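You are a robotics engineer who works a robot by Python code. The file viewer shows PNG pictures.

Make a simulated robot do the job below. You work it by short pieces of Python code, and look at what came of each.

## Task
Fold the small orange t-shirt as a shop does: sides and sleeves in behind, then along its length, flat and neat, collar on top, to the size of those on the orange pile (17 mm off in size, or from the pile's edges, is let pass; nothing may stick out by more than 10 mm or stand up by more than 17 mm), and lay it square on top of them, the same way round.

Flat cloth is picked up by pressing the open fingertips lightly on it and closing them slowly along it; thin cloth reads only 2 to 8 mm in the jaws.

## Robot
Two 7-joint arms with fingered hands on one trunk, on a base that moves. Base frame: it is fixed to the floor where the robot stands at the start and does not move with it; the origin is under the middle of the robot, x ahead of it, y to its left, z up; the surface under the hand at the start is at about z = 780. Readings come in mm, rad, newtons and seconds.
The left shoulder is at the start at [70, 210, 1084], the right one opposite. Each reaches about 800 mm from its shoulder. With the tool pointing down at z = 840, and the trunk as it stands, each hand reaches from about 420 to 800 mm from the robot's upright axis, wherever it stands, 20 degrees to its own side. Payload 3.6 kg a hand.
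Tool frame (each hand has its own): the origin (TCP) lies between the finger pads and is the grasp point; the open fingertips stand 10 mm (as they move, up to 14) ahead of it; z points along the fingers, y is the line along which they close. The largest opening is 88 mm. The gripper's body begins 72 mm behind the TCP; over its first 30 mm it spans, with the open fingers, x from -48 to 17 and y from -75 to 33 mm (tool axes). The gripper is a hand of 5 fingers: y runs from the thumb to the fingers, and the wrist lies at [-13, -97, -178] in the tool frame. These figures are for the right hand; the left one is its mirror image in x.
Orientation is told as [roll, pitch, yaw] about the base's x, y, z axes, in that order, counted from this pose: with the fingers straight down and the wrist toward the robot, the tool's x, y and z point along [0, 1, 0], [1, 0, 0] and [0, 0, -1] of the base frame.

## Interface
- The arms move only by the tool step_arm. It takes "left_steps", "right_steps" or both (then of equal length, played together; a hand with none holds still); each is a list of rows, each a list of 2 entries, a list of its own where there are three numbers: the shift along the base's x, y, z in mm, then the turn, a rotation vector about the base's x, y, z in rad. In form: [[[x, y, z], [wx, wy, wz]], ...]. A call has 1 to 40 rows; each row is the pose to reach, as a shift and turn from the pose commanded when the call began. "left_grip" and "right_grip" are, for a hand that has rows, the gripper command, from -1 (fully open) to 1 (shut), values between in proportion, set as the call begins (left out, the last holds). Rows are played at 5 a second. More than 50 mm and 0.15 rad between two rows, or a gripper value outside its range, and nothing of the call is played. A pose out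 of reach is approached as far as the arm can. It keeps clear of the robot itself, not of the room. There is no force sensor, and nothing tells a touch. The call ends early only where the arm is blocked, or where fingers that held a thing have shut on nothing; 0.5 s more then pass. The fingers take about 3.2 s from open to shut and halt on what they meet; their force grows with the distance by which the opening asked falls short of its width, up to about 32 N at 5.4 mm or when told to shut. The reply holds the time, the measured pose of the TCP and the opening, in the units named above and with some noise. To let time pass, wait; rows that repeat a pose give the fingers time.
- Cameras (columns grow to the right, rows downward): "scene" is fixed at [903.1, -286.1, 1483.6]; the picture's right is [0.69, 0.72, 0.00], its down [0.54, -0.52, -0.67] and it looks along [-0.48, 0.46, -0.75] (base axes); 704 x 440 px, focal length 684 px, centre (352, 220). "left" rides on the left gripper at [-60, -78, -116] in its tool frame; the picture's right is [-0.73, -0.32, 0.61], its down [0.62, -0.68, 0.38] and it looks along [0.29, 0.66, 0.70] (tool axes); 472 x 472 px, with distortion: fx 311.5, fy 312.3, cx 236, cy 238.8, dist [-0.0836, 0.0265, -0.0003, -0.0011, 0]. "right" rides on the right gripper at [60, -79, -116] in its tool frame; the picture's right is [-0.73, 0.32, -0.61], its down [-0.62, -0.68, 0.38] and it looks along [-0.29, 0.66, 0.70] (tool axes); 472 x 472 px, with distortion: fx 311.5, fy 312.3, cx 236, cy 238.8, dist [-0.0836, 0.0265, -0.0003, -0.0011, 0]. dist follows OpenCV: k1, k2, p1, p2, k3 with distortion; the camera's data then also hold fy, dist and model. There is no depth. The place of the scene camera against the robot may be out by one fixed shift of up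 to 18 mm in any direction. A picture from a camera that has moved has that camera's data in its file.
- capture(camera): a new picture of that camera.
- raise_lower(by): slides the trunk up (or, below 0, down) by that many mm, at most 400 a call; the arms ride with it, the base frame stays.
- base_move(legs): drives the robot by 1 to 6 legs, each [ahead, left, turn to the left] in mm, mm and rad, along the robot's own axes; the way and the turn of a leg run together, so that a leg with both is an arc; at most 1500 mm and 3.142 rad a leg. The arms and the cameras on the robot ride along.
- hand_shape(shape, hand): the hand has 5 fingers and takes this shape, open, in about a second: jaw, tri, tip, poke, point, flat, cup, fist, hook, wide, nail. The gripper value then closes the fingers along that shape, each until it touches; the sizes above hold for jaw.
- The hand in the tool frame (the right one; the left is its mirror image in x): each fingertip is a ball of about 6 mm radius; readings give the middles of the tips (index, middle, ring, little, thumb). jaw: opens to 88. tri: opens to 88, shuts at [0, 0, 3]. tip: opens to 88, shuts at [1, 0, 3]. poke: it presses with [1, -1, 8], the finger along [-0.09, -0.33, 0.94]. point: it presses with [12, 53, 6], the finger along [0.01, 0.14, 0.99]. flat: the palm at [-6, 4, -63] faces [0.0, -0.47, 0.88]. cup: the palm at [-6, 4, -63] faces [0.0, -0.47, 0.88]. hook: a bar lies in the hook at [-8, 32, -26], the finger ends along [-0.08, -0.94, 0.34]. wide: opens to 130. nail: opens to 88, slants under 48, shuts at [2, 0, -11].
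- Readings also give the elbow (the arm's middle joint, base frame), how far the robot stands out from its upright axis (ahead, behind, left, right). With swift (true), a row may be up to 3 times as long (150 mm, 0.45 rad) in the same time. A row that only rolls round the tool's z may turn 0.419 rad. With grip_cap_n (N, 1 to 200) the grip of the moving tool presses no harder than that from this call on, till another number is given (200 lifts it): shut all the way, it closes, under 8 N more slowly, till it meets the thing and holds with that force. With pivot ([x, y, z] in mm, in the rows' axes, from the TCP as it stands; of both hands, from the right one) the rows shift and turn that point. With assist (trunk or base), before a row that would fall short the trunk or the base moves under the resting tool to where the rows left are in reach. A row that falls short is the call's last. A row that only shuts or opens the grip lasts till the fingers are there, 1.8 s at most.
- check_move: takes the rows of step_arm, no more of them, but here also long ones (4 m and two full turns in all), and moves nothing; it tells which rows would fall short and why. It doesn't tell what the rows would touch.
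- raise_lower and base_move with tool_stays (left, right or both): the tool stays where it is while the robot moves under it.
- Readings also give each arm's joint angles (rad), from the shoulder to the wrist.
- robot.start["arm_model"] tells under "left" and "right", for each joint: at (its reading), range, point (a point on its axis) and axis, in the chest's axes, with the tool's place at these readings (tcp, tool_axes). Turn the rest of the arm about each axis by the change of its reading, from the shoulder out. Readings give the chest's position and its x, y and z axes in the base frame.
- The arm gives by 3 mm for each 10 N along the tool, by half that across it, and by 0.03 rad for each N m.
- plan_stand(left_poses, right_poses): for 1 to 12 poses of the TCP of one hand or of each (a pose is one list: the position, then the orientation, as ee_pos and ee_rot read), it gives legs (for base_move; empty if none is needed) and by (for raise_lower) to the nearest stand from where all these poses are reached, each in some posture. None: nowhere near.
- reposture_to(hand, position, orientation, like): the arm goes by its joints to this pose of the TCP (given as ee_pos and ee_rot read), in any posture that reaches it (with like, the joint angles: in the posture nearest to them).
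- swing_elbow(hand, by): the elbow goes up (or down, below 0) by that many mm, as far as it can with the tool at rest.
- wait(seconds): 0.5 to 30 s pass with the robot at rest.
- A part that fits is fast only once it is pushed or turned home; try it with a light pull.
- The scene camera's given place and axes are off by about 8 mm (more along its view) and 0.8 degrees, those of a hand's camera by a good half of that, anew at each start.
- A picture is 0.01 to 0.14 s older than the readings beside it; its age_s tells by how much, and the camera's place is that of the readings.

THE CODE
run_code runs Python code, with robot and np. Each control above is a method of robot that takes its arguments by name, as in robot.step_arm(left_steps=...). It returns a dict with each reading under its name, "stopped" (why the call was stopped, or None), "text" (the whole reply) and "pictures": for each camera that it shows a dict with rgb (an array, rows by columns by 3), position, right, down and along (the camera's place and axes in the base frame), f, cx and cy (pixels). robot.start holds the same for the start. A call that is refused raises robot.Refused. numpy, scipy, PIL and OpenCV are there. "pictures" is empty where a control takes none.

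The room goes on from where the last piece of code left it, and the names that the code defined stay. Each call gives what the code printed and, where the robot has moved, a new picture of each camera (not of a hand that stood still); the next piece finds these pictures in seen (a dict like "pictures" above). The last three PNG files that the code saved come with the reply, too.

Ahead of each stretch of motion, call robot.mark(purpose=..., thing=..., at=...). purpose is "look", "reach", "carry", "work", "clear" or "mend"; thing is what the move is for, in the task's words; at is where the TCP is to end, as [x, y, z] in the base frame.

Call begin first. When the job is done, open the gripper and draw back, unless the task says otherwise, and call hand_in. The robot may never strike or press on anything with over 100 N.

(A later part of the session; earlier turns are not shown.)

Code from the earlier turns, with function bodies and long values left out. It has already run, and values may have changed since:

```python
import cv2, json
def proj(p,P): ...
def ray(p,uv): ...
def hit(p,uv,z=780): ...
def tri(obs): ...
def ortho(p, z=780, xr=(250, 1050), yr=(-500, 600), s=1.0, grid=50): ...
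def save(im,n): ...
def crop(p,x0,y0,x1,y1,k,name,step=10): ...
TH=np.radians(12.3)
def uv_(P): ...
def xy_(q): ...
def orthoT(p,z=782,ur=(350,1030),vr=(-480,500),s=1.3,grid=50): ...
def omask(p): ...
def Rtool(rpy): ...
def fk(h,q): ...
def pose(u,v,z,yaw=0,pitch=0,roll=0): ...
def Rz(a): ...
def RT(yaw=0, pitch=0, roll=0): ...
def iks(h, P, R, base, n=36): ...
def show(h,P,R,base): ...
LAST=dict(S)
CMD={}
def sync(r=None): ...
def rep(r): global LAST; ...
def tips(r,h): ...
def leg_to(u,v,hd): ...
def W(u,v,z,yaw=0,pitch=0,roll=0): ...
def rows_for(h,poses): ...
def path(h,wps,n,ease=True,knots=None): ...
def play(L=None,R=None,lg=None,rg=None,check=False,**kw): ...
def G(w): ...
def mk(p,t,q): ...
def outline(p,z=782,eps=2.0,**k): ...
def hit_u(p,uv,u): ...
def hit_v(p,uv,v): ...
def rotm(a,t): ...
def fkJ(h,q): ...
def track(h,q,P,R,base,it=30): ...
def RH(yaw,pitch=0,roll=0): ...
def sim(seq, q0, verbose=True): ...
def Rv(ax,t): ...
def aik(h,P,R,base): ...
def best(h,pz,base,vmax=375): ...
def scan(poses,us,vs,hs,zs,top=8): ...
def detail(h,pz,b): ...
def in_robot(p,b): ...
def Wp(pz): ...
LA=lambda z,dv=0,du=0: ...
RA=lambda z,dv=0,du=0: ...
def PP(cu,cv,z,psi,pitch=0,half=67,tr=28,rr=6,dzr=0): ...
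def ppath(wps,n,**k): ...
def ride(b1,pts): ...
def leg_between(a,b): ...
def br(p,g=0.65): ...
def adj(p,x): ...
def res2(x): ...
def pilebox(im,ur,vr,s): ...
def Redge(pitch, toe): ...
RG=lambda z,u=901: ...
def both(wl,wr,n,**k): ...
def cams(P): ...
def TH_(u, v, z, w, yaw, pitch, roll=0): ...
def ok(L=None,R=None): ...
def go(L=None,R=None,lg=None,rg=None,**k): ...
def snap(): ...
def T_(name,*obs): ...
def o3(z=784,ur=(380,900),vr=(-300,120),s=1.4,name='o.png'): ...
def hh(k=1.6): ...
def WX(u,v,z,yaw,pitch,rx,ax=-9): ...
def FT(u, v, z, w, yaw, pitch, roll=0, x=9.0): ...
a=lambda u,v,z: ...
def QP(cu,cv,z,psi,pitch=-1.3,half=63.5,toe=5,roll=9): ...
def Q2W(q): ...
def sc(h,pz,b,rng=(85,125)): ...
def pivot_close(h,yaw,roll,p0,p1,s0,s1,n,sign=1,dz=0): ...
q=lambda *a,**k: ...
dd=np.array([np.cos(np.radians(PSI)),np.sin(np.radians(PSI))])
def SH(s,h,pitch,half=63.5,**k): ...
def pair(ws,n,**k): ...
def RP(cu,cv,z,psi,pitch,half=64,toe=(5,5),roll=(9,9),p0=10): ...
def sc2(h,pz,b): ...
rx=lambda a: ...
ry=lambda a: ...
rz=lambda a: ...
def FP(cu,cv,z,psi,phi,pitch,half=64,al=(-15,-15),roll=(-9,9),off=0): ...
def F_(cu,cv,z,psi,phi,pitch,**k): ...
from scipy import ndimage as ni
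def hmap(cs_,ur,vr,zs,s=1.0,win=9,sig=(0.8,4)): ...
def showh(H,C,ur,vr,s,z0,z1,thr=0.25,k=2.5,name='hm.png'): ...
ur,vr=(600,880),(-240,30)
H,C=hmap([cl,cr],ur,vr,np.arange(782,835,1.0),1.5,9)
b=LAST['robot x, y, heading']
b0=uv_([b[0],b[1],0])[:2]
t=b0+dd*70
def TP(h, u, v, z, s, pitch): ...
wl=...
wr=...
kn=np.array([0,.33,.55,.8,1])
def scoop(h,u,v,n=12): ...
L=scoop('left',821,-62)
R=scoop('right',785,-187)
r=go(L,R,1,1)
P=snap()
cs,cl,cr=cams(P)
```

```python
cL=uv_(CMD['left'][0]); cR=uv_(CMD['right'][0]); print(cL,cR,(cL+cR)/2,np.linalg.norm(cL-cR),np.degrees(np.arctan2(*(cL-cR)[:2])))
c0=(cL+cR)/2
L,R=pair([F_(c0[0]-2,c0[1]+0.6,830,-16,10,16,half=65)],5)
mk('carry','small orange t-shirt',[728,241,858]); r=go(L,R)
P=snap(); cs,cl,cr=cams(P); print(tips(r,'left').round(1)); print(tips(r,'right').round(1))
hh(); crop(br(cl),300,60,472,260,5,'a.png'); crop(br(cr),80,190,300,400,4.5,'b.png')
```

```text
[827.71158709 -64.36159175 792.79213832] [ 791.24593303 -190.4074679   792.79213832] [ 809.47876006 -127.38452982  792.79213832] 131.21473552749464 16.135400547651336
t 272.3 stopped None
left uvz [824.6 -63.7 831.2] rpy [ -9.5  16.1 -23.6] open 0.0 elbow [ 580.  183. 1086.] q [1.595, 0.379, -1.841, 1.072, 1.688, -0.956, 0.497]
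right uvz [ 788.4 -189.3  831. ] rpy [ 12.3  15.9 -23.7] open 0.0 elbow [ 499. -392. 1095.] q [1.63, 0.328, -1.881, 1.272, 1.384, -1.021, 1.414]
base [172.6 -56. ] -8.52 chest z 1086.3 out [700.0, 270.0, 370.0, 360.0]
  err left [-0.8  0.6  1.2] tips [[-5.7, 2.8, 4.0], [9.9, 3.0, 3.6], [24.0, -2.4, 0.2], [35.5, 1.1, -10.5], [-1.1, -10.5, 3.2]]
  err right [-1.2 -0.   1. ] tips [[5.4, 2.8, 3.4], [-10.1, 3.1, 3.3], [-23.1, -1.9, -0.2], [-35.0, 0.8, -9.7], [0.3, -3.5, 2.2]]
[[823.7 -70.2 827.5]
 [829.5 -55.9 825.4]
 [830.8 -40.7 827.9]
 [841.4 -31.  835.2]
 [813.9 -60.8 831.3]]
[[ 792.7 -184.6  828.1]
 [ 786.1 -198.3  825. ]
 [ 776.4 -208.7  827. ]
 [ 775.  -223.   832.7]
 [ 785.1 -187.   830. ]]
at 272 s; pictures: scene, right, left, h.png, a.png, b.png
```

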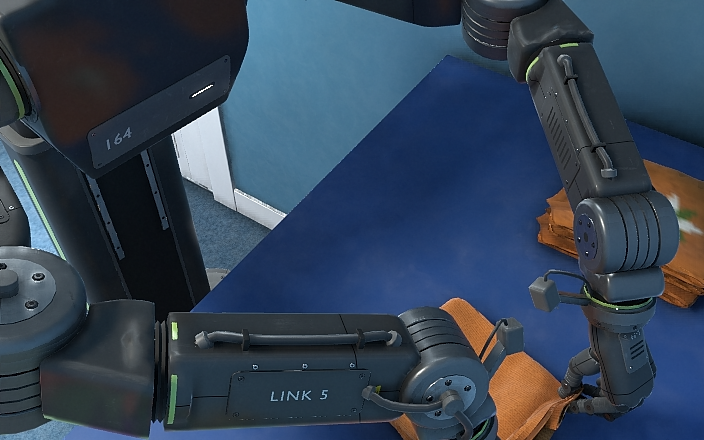

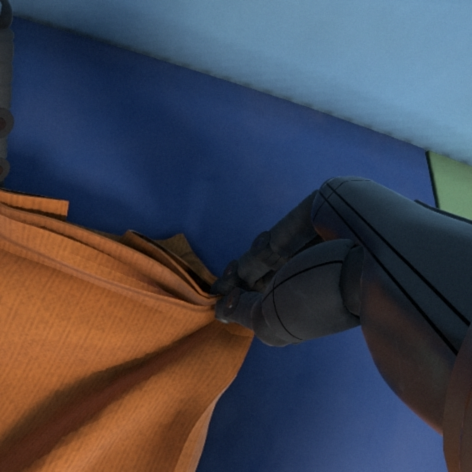

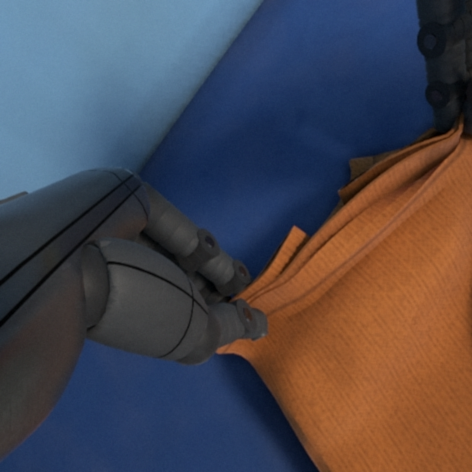

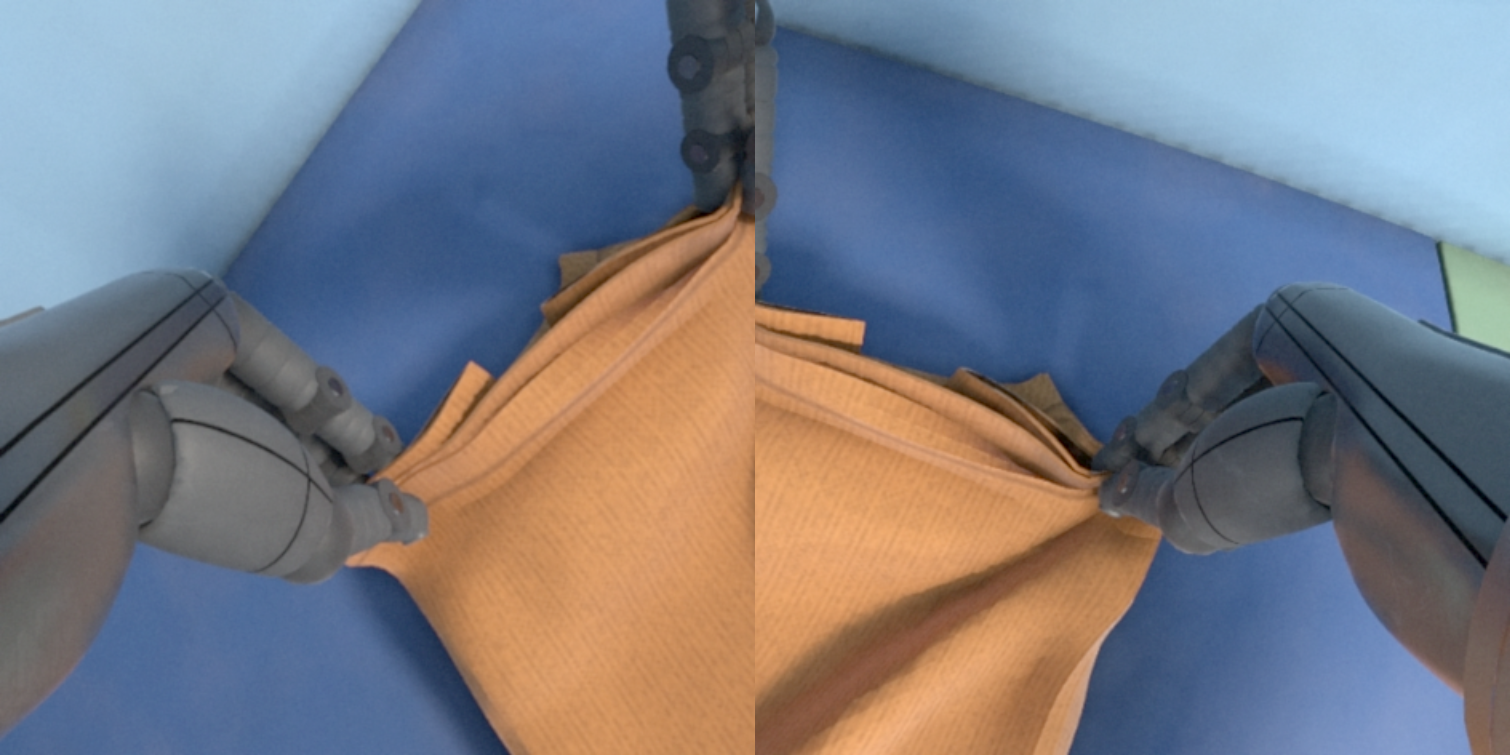

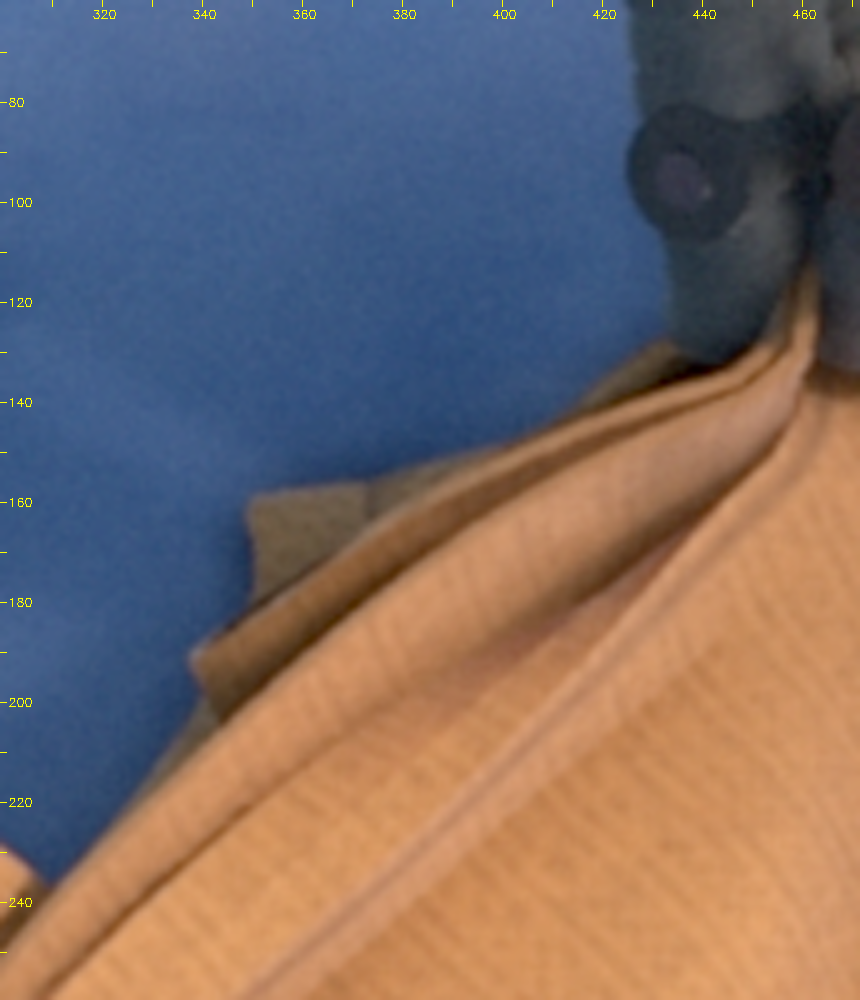

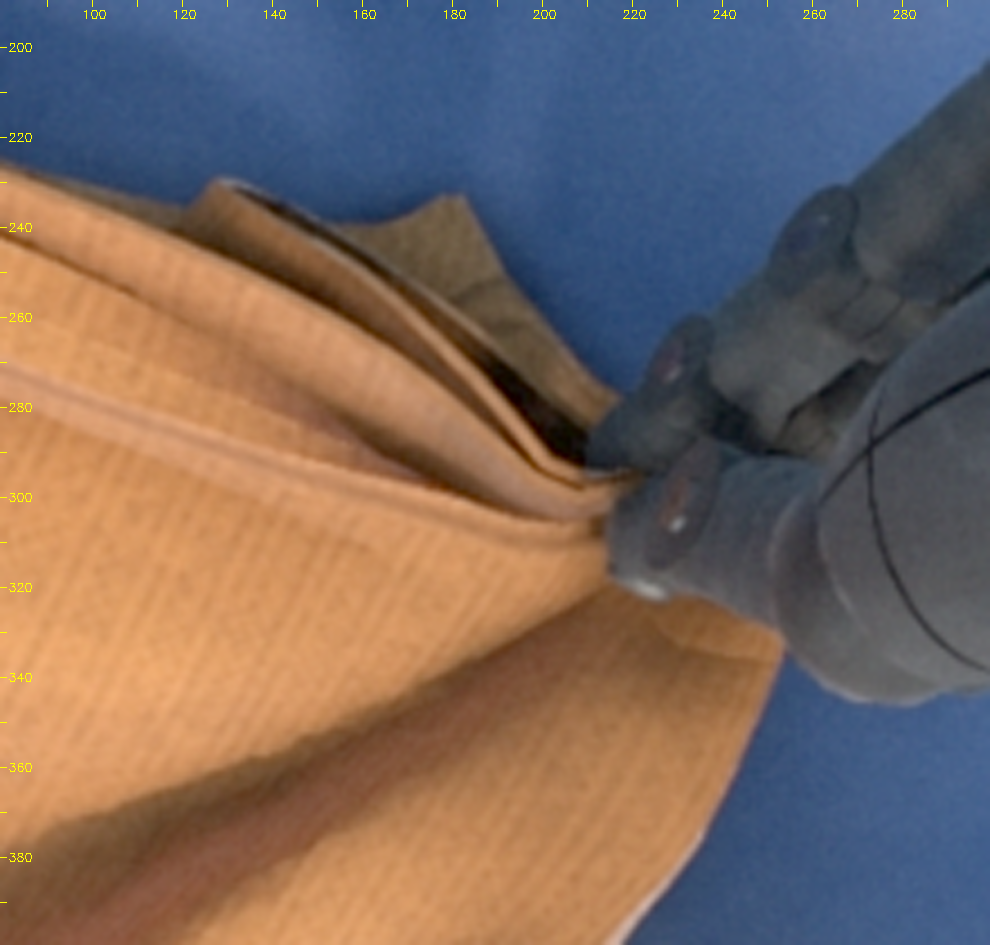

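```python
T_('rtip',(cl,(349,160)),(cr,(180,233))); T_('lpiece',(cl,(295,226)),(cr,(68,201))); T_('rflap',(cl,(338,191)),(cr,(128,229)))
crop(br(cs),500,330,660,440,7,'a.png'); crop(br(cl),180,200,340,380,5,'b.png'); crop(br(cr),0,130,160,260,6,'c.png')
```

```text
rtip [ 833.  -164.3  793.7] [[-0.4, -0.3], [-0.1, 0.4]]
lpiece [ 822.6 -107.   836.9] [[-1.3, -1.1], [-0.5, 1.6]]
rflap [ 819.  -134.2  823.9] [[-0.9, -0.7], [-0.3, 1.0]]
at 272 s; pictures: a.png, b.png, c.png
```

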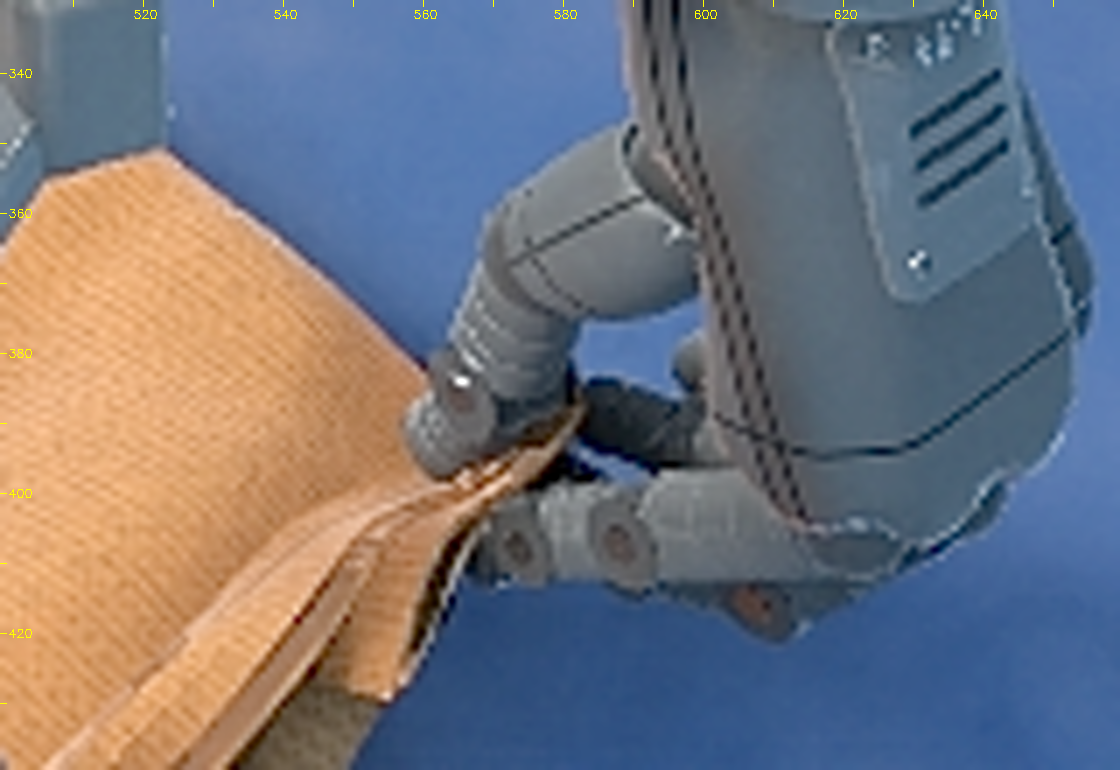

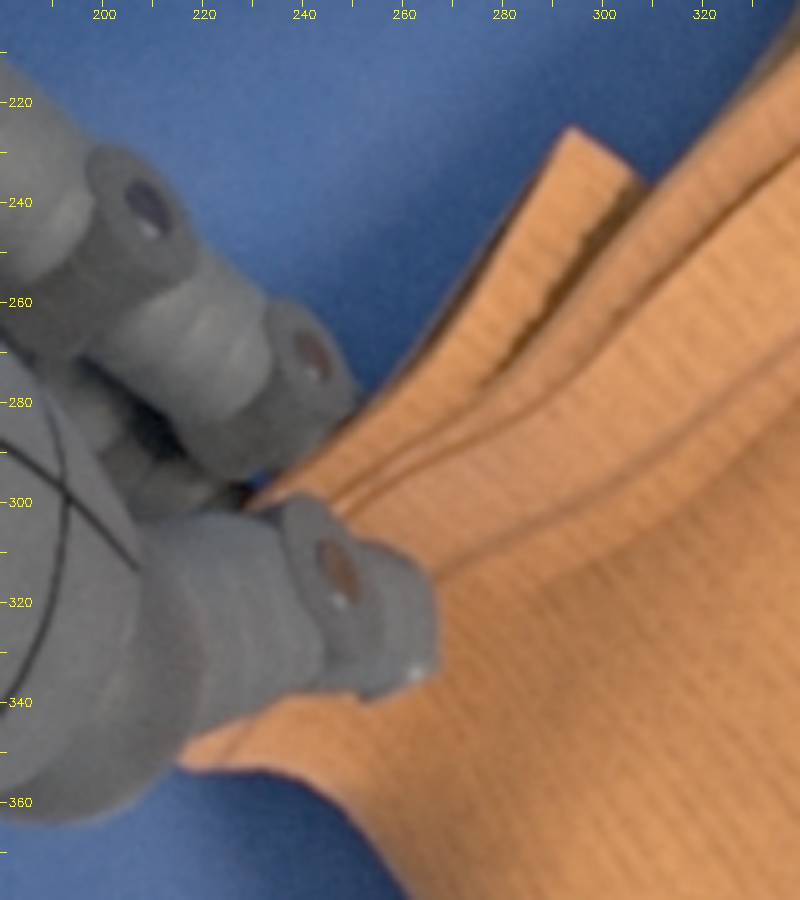

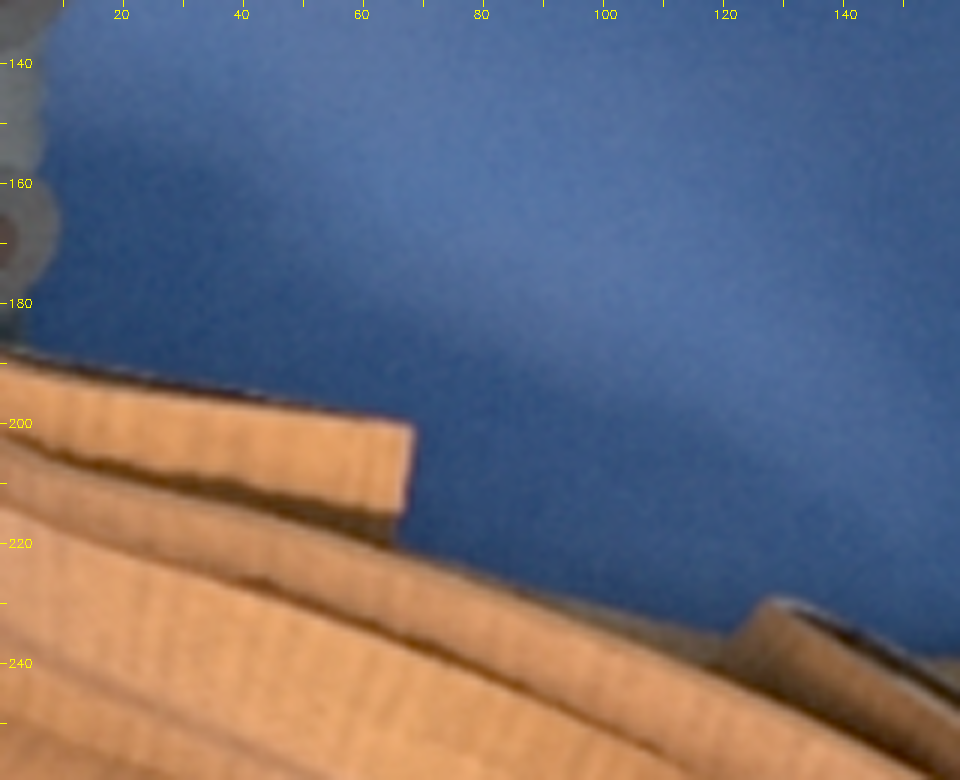

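```python
ur,vr=(720,870),(-230,-40)
H,C=hmap([cl,cr],ur,vr,np.arange(782,845,1.0),3,8,sig=(1.2,6))
showh(H,C,ur,vr,3,785,840,k=1.6,thr=0.3)
T_('band',(cl,(372,157)),(cr,(191,251)))
for q_ in [(415,143),(425,134),(434,128)]:
    for z in (790,800,810,820):
        X=hit(cl,q_,z)[0]; print(q_,z,uv_(X).round(0),proj(cr,X).round(0))
```

```text
band [ 823.2 -172.9  791.1] [[-0.5, -0.4], [-0.2, 0.5]]
(415, 143) 790 [ 807. -191.  790.] [216. 281.]
(415, 143) 800 [ 805. -185.  800.] [211. 280.]
(415, 143) 810 [ 803. -179.  810.] [205. 278.]
(415, 143) 820 [ 801. -173.  820.] [199. 277.]
(425, 134) 790 [ 805. -199.  790.] [227. 286.]
(425, 134) 800 [ 803. -192.  800.] [222. 284.]
(425, 134) 810 [ 801. -186.  810.] [216. 283.]
(425, 134) 820 [ 800. -180.  820.] [210. 281.]
(434, 128) 790 [ 802. -204.  790.] [235. 290.]
(434, 128) 800 [ 801. -197.  800.] [230. 289.]
(434, 128) 810 [ 799. -191.  810.] [224. 288.]
(434, 128) 820 [ 798. -184.  820.] [218. 286.]
at 272 s; pictures: hm.png
```

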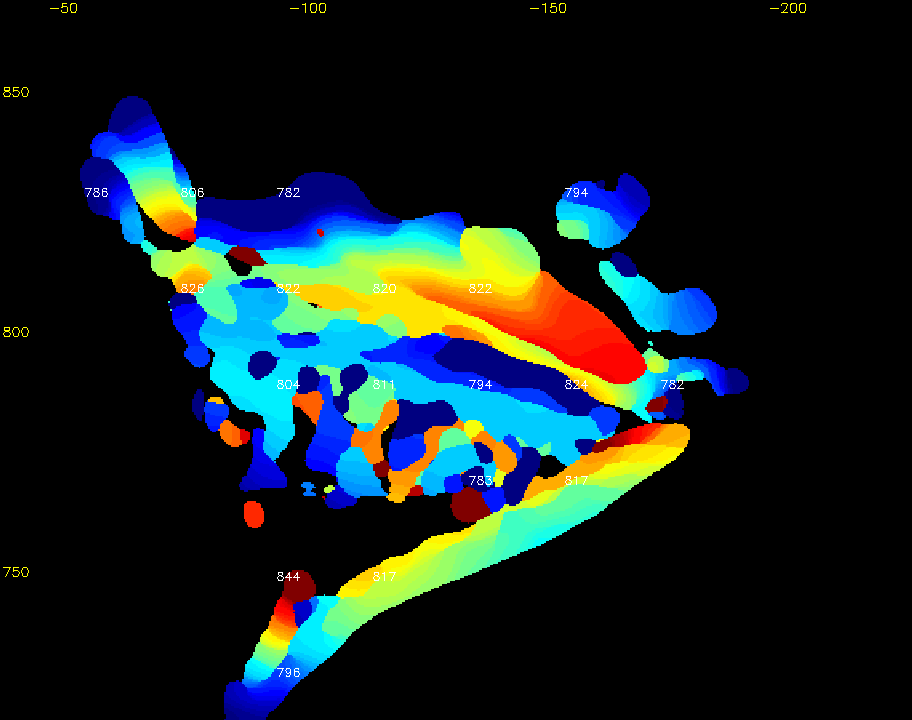

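```python
def TR(u,v,z,s,pitch,roll=3,yaw=-22):
    Rm=RT(yaw,pitch,roll); return (xy_(np.array([u,v,z])-Rm@np.array([0,-s,3.0])),Rz(TH)@Rm)
R=path('right',[TR(783,-184,803,4,8,5)],5)
mk('mend','small orange t-shirt',[790,-187,795]); r=go(None,R)
R=[TR(783,-183.5,803-min(i+1,6),min(28.5,4+4.5*(i+1)),6 if i<5 else 6+(i-4)*1.5) for i in range(8)]
r=go(None,R,None,G(44))
P=snap(); cs,cl,cr=cams(P); print(tips(r,'right').round(1))
hh(); crop(br(cl),300,40,472,240,5,'a.png'); crop(br(cr),80,190,300,400,4.5,'b.png')
```

```text
t 273.7 stopped None
left uvz [824.6 -63.7 830.8] rpy [ -9.5  16.1 -23.6] open 0.0 elbow [ 581.  182. 1086.] q [1.595, 0.379, -1.841, 1.072, 1.688, -0.956, 0.497]
right uvz [ 786.2 -185.1  806.7] rpy [  5.    7.9 -22.2] open 0.0 elbow [ 506. -374. 1094.] q [1.632, 0.264, -1.97, 1.319, 1.19, -1.038, 1.527]
base [172.6 -56. ] -8.52 chest z 1086.3 out [700.0, 270.0, 370.0, 340.0]
  err left [-0.8  0.6  0.8] tips [[-5.7, 2.8, 4.0], [9.9, 3.0, 3.6], [24.0, -2.4, 0.2], [35.5, 1.1, -10.5], [-1.1, -10.5, 3.2]]
  err right [-0.8  0.7  1.3] tips [[5.4, 2.8, 3.4], [-10.7, 2.8, 4.6], [-23.1, -1.9, -0.2], [-35.0, 0.8, -9.7], [0.3, -3.5, 2.2]]
t 275.7 stopped None
left uvz [824.5 -63.6 830.9] rpy [ -9.5  16.1 -23.6] open 0.0 elbow [ 580.  183. 1086.] q [1.595, 0.379, -1.841, 1.072, 1.688, -0.956, 0.497]
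right uvz [ 808.7 -194.2  795.8] rpy [  2.9  10.4 -22. ] open 43.9 elbow [ 511. -354. 1077.] q [1.574, 0.195, -1.936, 1.101, 1.281, -1.038, 1.33]
base [172.6 -56. ] -8.52 chest z 1086.3 out [700.0, 270.0, 370.0, 320.0]
  err left [-0.9  0.7  0.9] tips [[-5.7, 2.8, 4.0], [9.9, 3.0, 3.6], [24.0, -2.4, 0.2], [35.5, 1.1, -10.5], [-1.1, -10.5, 3.2]]
  err right [-0.7  0.1  1. ] tips [[5.9, 27.9, 3.6], [-9.0, 27.2, 2.0], [-23.1, 28.4, 0.6], [-35.9, 30.3, -10.5], [0.0, -29.0, 3.6]]
[[ 835.9 -198.6  787.5]
 [ 829.8 -212.3  788.5]
 [ 825.7 -225.9  788.9]
 [ 824.1 -239.7  798.8]
 [ 781.7 -183.1  797.5]]
at 276 s; pictures: scene, right, h.png, a.png, b.png
```

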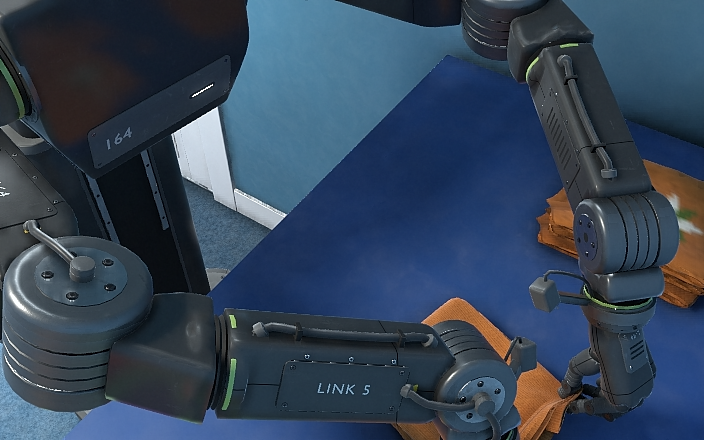

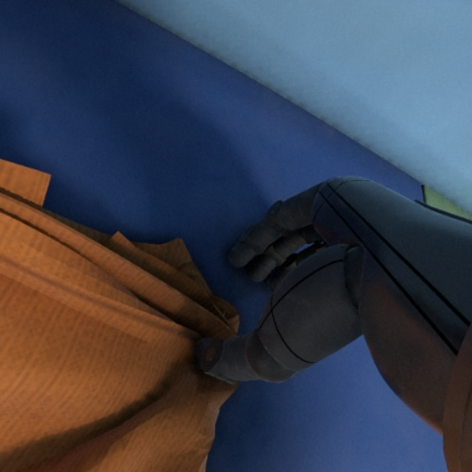

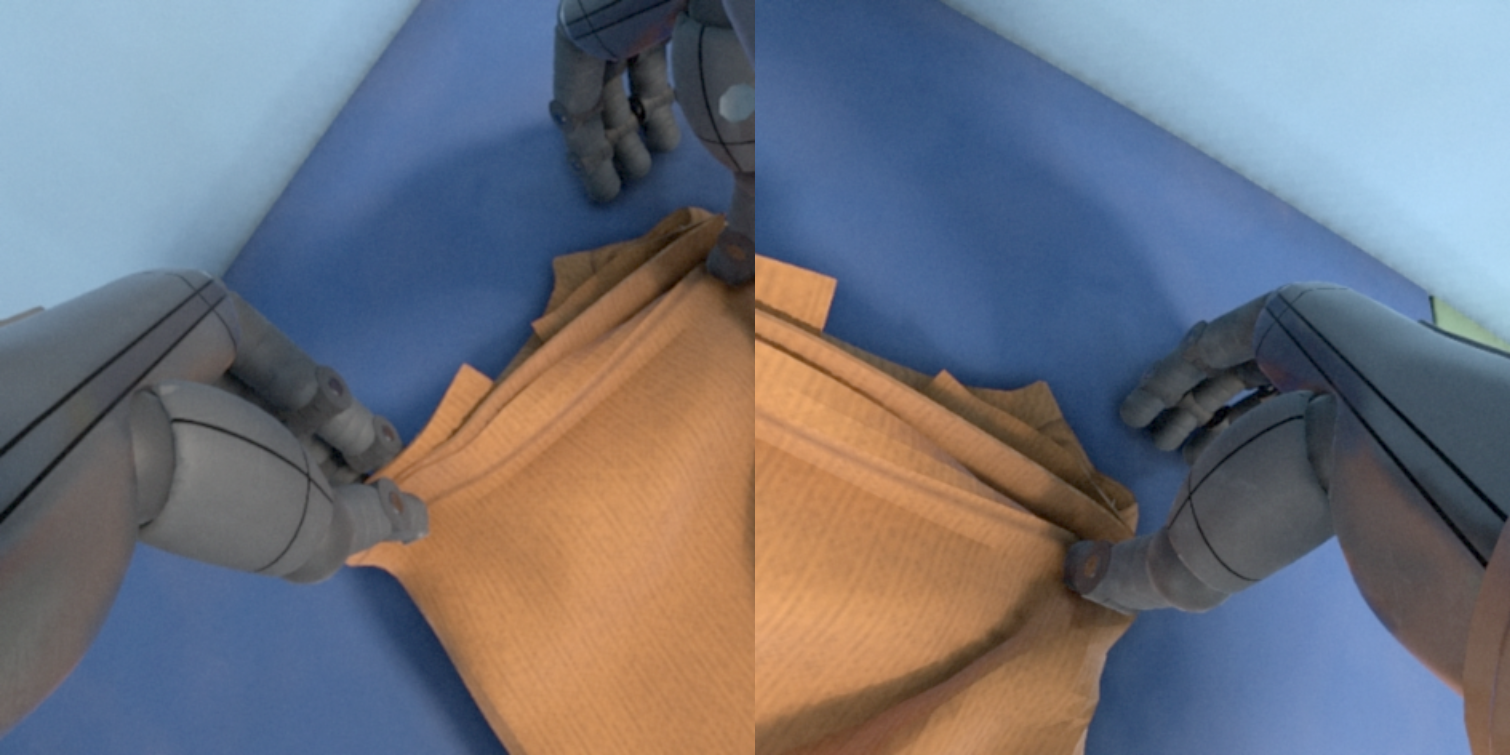

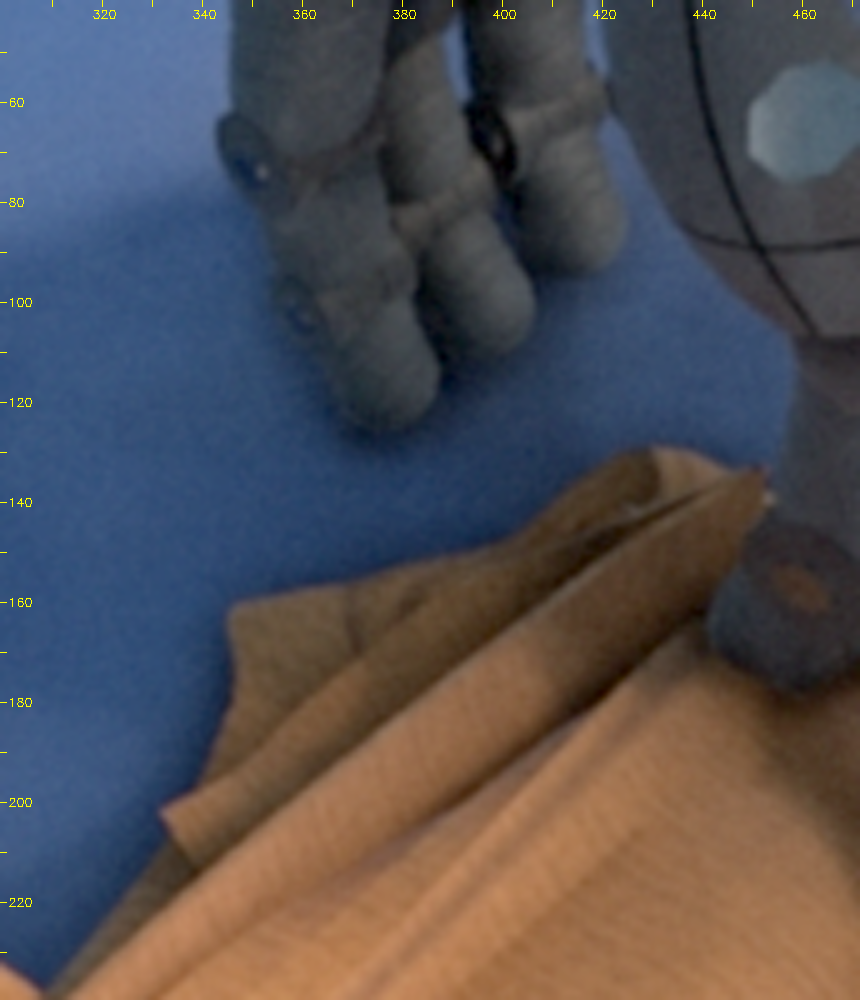

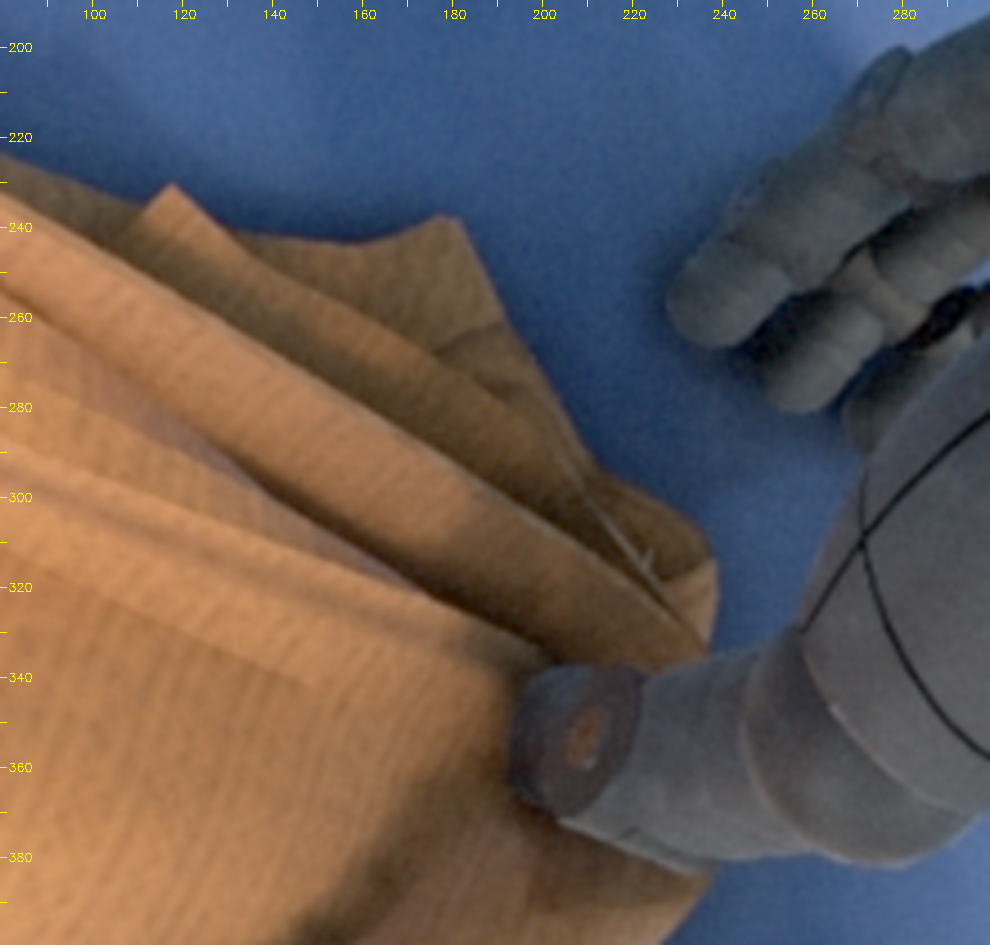

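```python
T_('rtip',(cl,(345,161)),(cr,(180,238))); T_('band',(cl,(369,156)),(cr,(191,262))); T_('kink',(cl,(403,147)),(cr,(212,294))); T_('corner',(cl,(429,129)),(cr,(238,314)))
T_('hemflap',(cl,(426,142)),(cr,(226,317))); T_('index',(cl,(376,114)),(cr,(238,256)))
```

```text
rtip [ 834.2 -162.5  793.5] [[0.1, 0.2], [0.2, -0.2]]
band [ 821.6 -167.8  800.3] [[0.3, 0.4], [0.3, -0.4]]
kink [ 808.9 -180.4  800.3] [[-0.1, -0.1], [-0.1, 0.2]]
corner [ 802.  -194.3  802.2] [[0.0, 0.0], [0.0, -0.1]]
hemflap [ 802.1 -195.9  787.2] [[-0.1, -0.0], [-0.0, 0.1]]
index [ 830.4 -190.7  803.4] [[0.5, 1.2], [1.0, -1.0]]
at 276 s; pictures: none, as the robot has not moved
```

```python
R=[]
for i in range(13):
    s=max(6.5,28.5-2.75*i); S=2*s
    zt=np.interp(S,[28,40],[792.3,796]); zf=np.interp(S,[22,30],[785.3,784])
    R.append(TR(783,-183,zt,s,min(20,np.degrees(np.arcsin(min(0.9,(zt-zf-0.3)/S))))))
r=go(None,R[:1]); r=go(None,R[1:],None,1)
P=snap(); cs,cl,cr=cams(P); print(tips(r,'right').round(1))
hh(); crop(br(cl),300,40,472,240,5,'a.png'); crop(br(cr),80,190,300,400,4.5,'b.png')
```

```text
t 276.5 stopped None
left uvz [824.4 -63.7 831. ] rpy [ -9.5  16.1 -23.6] open 0.0 elbow [ 581.  182. 1086.] q [1.593, 0.379, -1.841, 1.07, 1.688, -0.956, 0.497]
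right uvz [ 808.8 -193.8  795.6] rpy [  3.   11.5 -22. ] open 43.9 elbow [ 513. -352. 1075.] q [1.567, 0.19, -1.925, 1.077, 1.306, -1.045, 1.3]
base [172.6 -56. ] -8.58 chest z 1086.3 out [700.0, 270.0, 370.0, 320.0]
  err left [-1.   0.6  1. ] tips [[-6.2, 3.9, 4.3], [9.9, 3.0, 3.6], [24.0, -2.4, 0.2], [35.5, 1.1, -10.5], [-1.1, -10.5, 3.2]]
  err right [-0.6 -0.   2.5] tips [[5.9, 27.9, 3.6], [-9.9, 27.9, 2.6], [-23.1, 28.4, 0.6], [-35.9, 30.3, -10.5], [0.0, -29.0, 3.6]]
t 279.3 stopped None
left uvz [824.2 -63.4 831. ] rpy [ -9.5  16.1 -23.6] open 0.0 elbow [ 581.  182. 1085.] q [1.595, 0.377, -1.841, 1.07, 1.689, -0.958, 0.496]
right uvz [ 788.8 -184.9  795.9] rpy [  3.2  19.7 -21.9] open 0.0 elbow [ 513. -350. 1074.] q [1.562, 0.185, -1.892, 1.042, 1.457, -1.112, 1.199]
base [172.5 -55.9] -8.52 chest z 1085.6 out [700.0, 270.0, 370.0, 320.0]
  err left [-1.2  0.9  1. ] tips [[-6.2, 3.9, 4.3], [9.9, 3.0, 3.6], [24.0, -2.4, 0.2], [35.5, 1.1, -10.5], [-1.1, -10.5, 3.2]]
  err right [-0.7  0.9  3. ] tips [[6.5, 4.7, 4.1], [-10.0, 4.1, 4.1], [-23.3, -1.9, -0.4], [-35.9, 0.2, -10.7], [-0.1, -7.1, 3.0]]
[[ 794.3 -179.8  790.8]
 [ 787.3 -194.8  790.1]
 [ 778.2 -205.7  795.7]
 [ 778.1 -219.9  804. ]
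 [ 781.7 -181.9  795.5]]
at 279 s; pictures: scene, right, h.png, a.png, b.png
```

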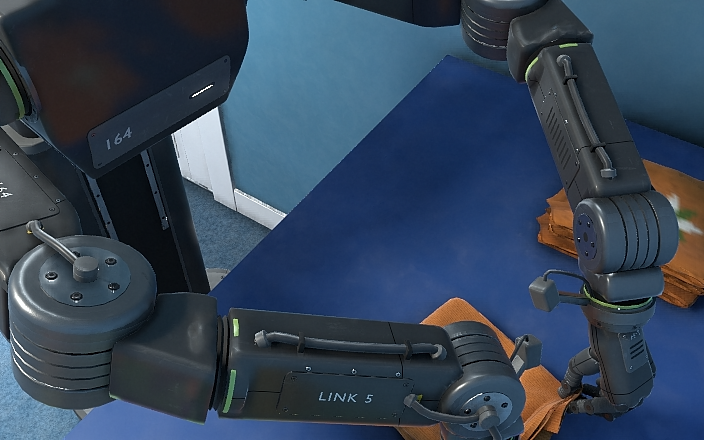

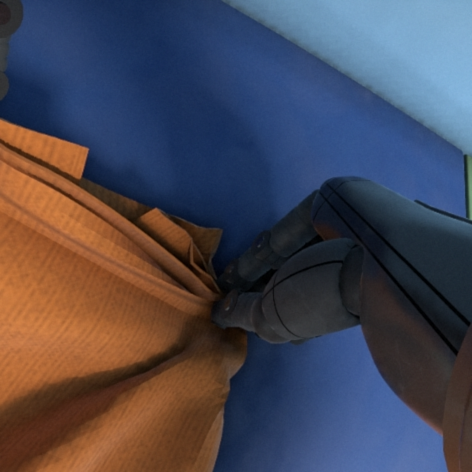

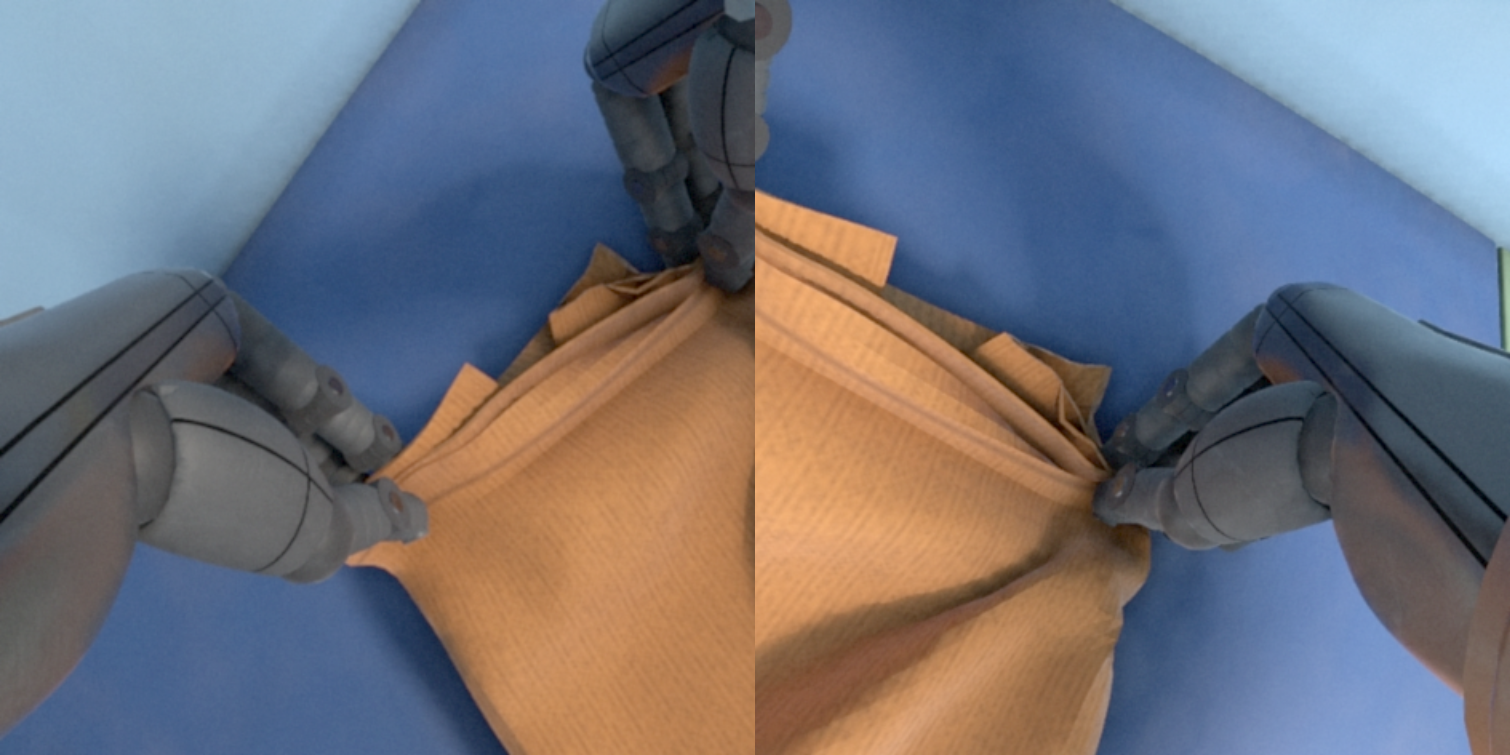

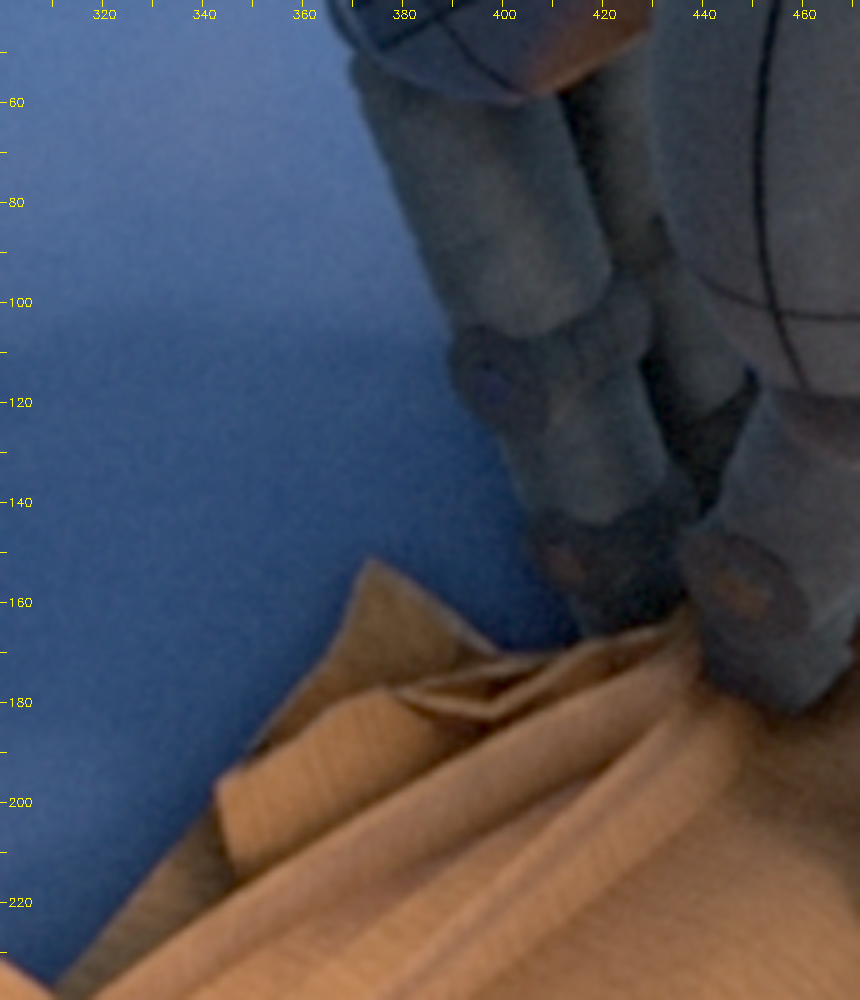

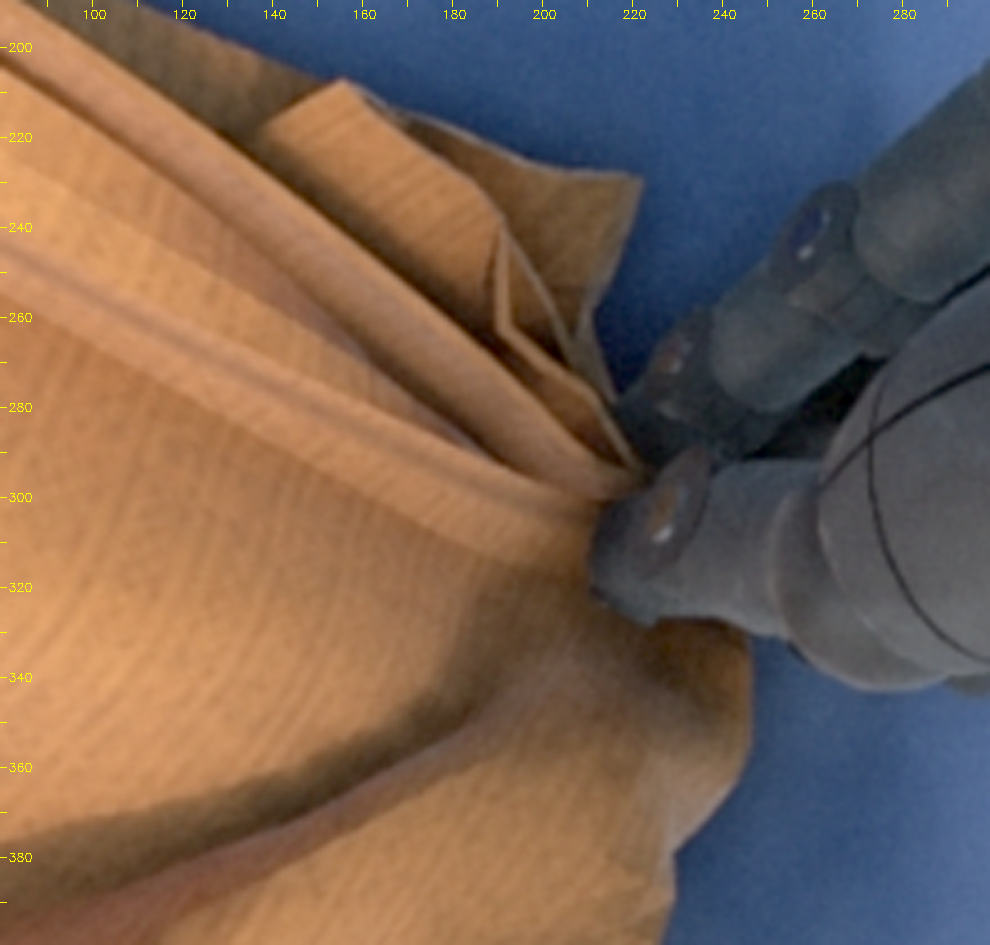

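```python
KW=dict(half=64,al=(-8,-7),roll=(-12,10))
A=F_(807.5,-124.8,833,-16.3,12,16,**KW); B=F_(796,-121.5,875,-16.3,30,12,**KW)
kn=np.array([0,.45,1])
L=path('left',[A[0],B[0]],8,knots=kn); R=path('right',[A[1],B[1]],8,knots=kn)
mk('carry','small orange t-shirt',[728,241,858]); r=go(L,R)
P=snap(); cs,cl,cr=cams(P); print(tips(r,'left').round(1)); print(tips(r,'right').round(1))
hh(); crop(br(cs),440,280,660,440,5,'a.png')
```

```text
t 281.8 stopped None
left uvz [812.7 -60.  875.5] rpy [ -8.2  12.1 -22.3] open 0.0 elbow [ 574.  210. 1118.] q [1.719, 0.466, -1.88, 1.283, 1.62, -0.944, 0.658]
right uvz [ 777.1 -182.2  875.9] rpy [ 13.7  12.  -21.5] open 0.0 elbow [ 490. -409. 1122.] q [1.726, 0.386, -1.869, 1.436, 1.339, -1.044, 1.491]
base [172.6 -56. ] -8.52 chest z 1084.6 out [680.0, 270.0, 400.0, 370.0]
  err left [-1.3  0.1  0.5] tips [[-6.2, 3.9, 4.3], [9.9, 3.0, 3.6], [24.0, -2.4, 0.2], [35.5, 1.1, -10.5], [-1.1, -10.5, 3.2]]
  err right [-0.9  0.7  0.9] tips [[6.5, 2.9, 4.1], [-9.1, 4.5, 3.8], [-23.3, -1.9, -0.4], [-35.9, 0.2, -10.7], [-1.0, -4.5, 2.9]]
[[813.  -67.4 871.4]
 [817.9 -52.1 870. ]
 [818.8 -36.9 872.5]
 [828.6 -26.9 880.5]
 [802.  -57.3 874.8]]
[[ 782.  -176.3  872.9]
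 [ 777.2 -190.8  869.2]
 [ 766.1 -202.3  871.3]
 [ 763.9 -217.3  877.7]
 [ 772.3 -180.6  873.9]]
at 282 s; pictures: scene, right, left, h.png, a.png
```

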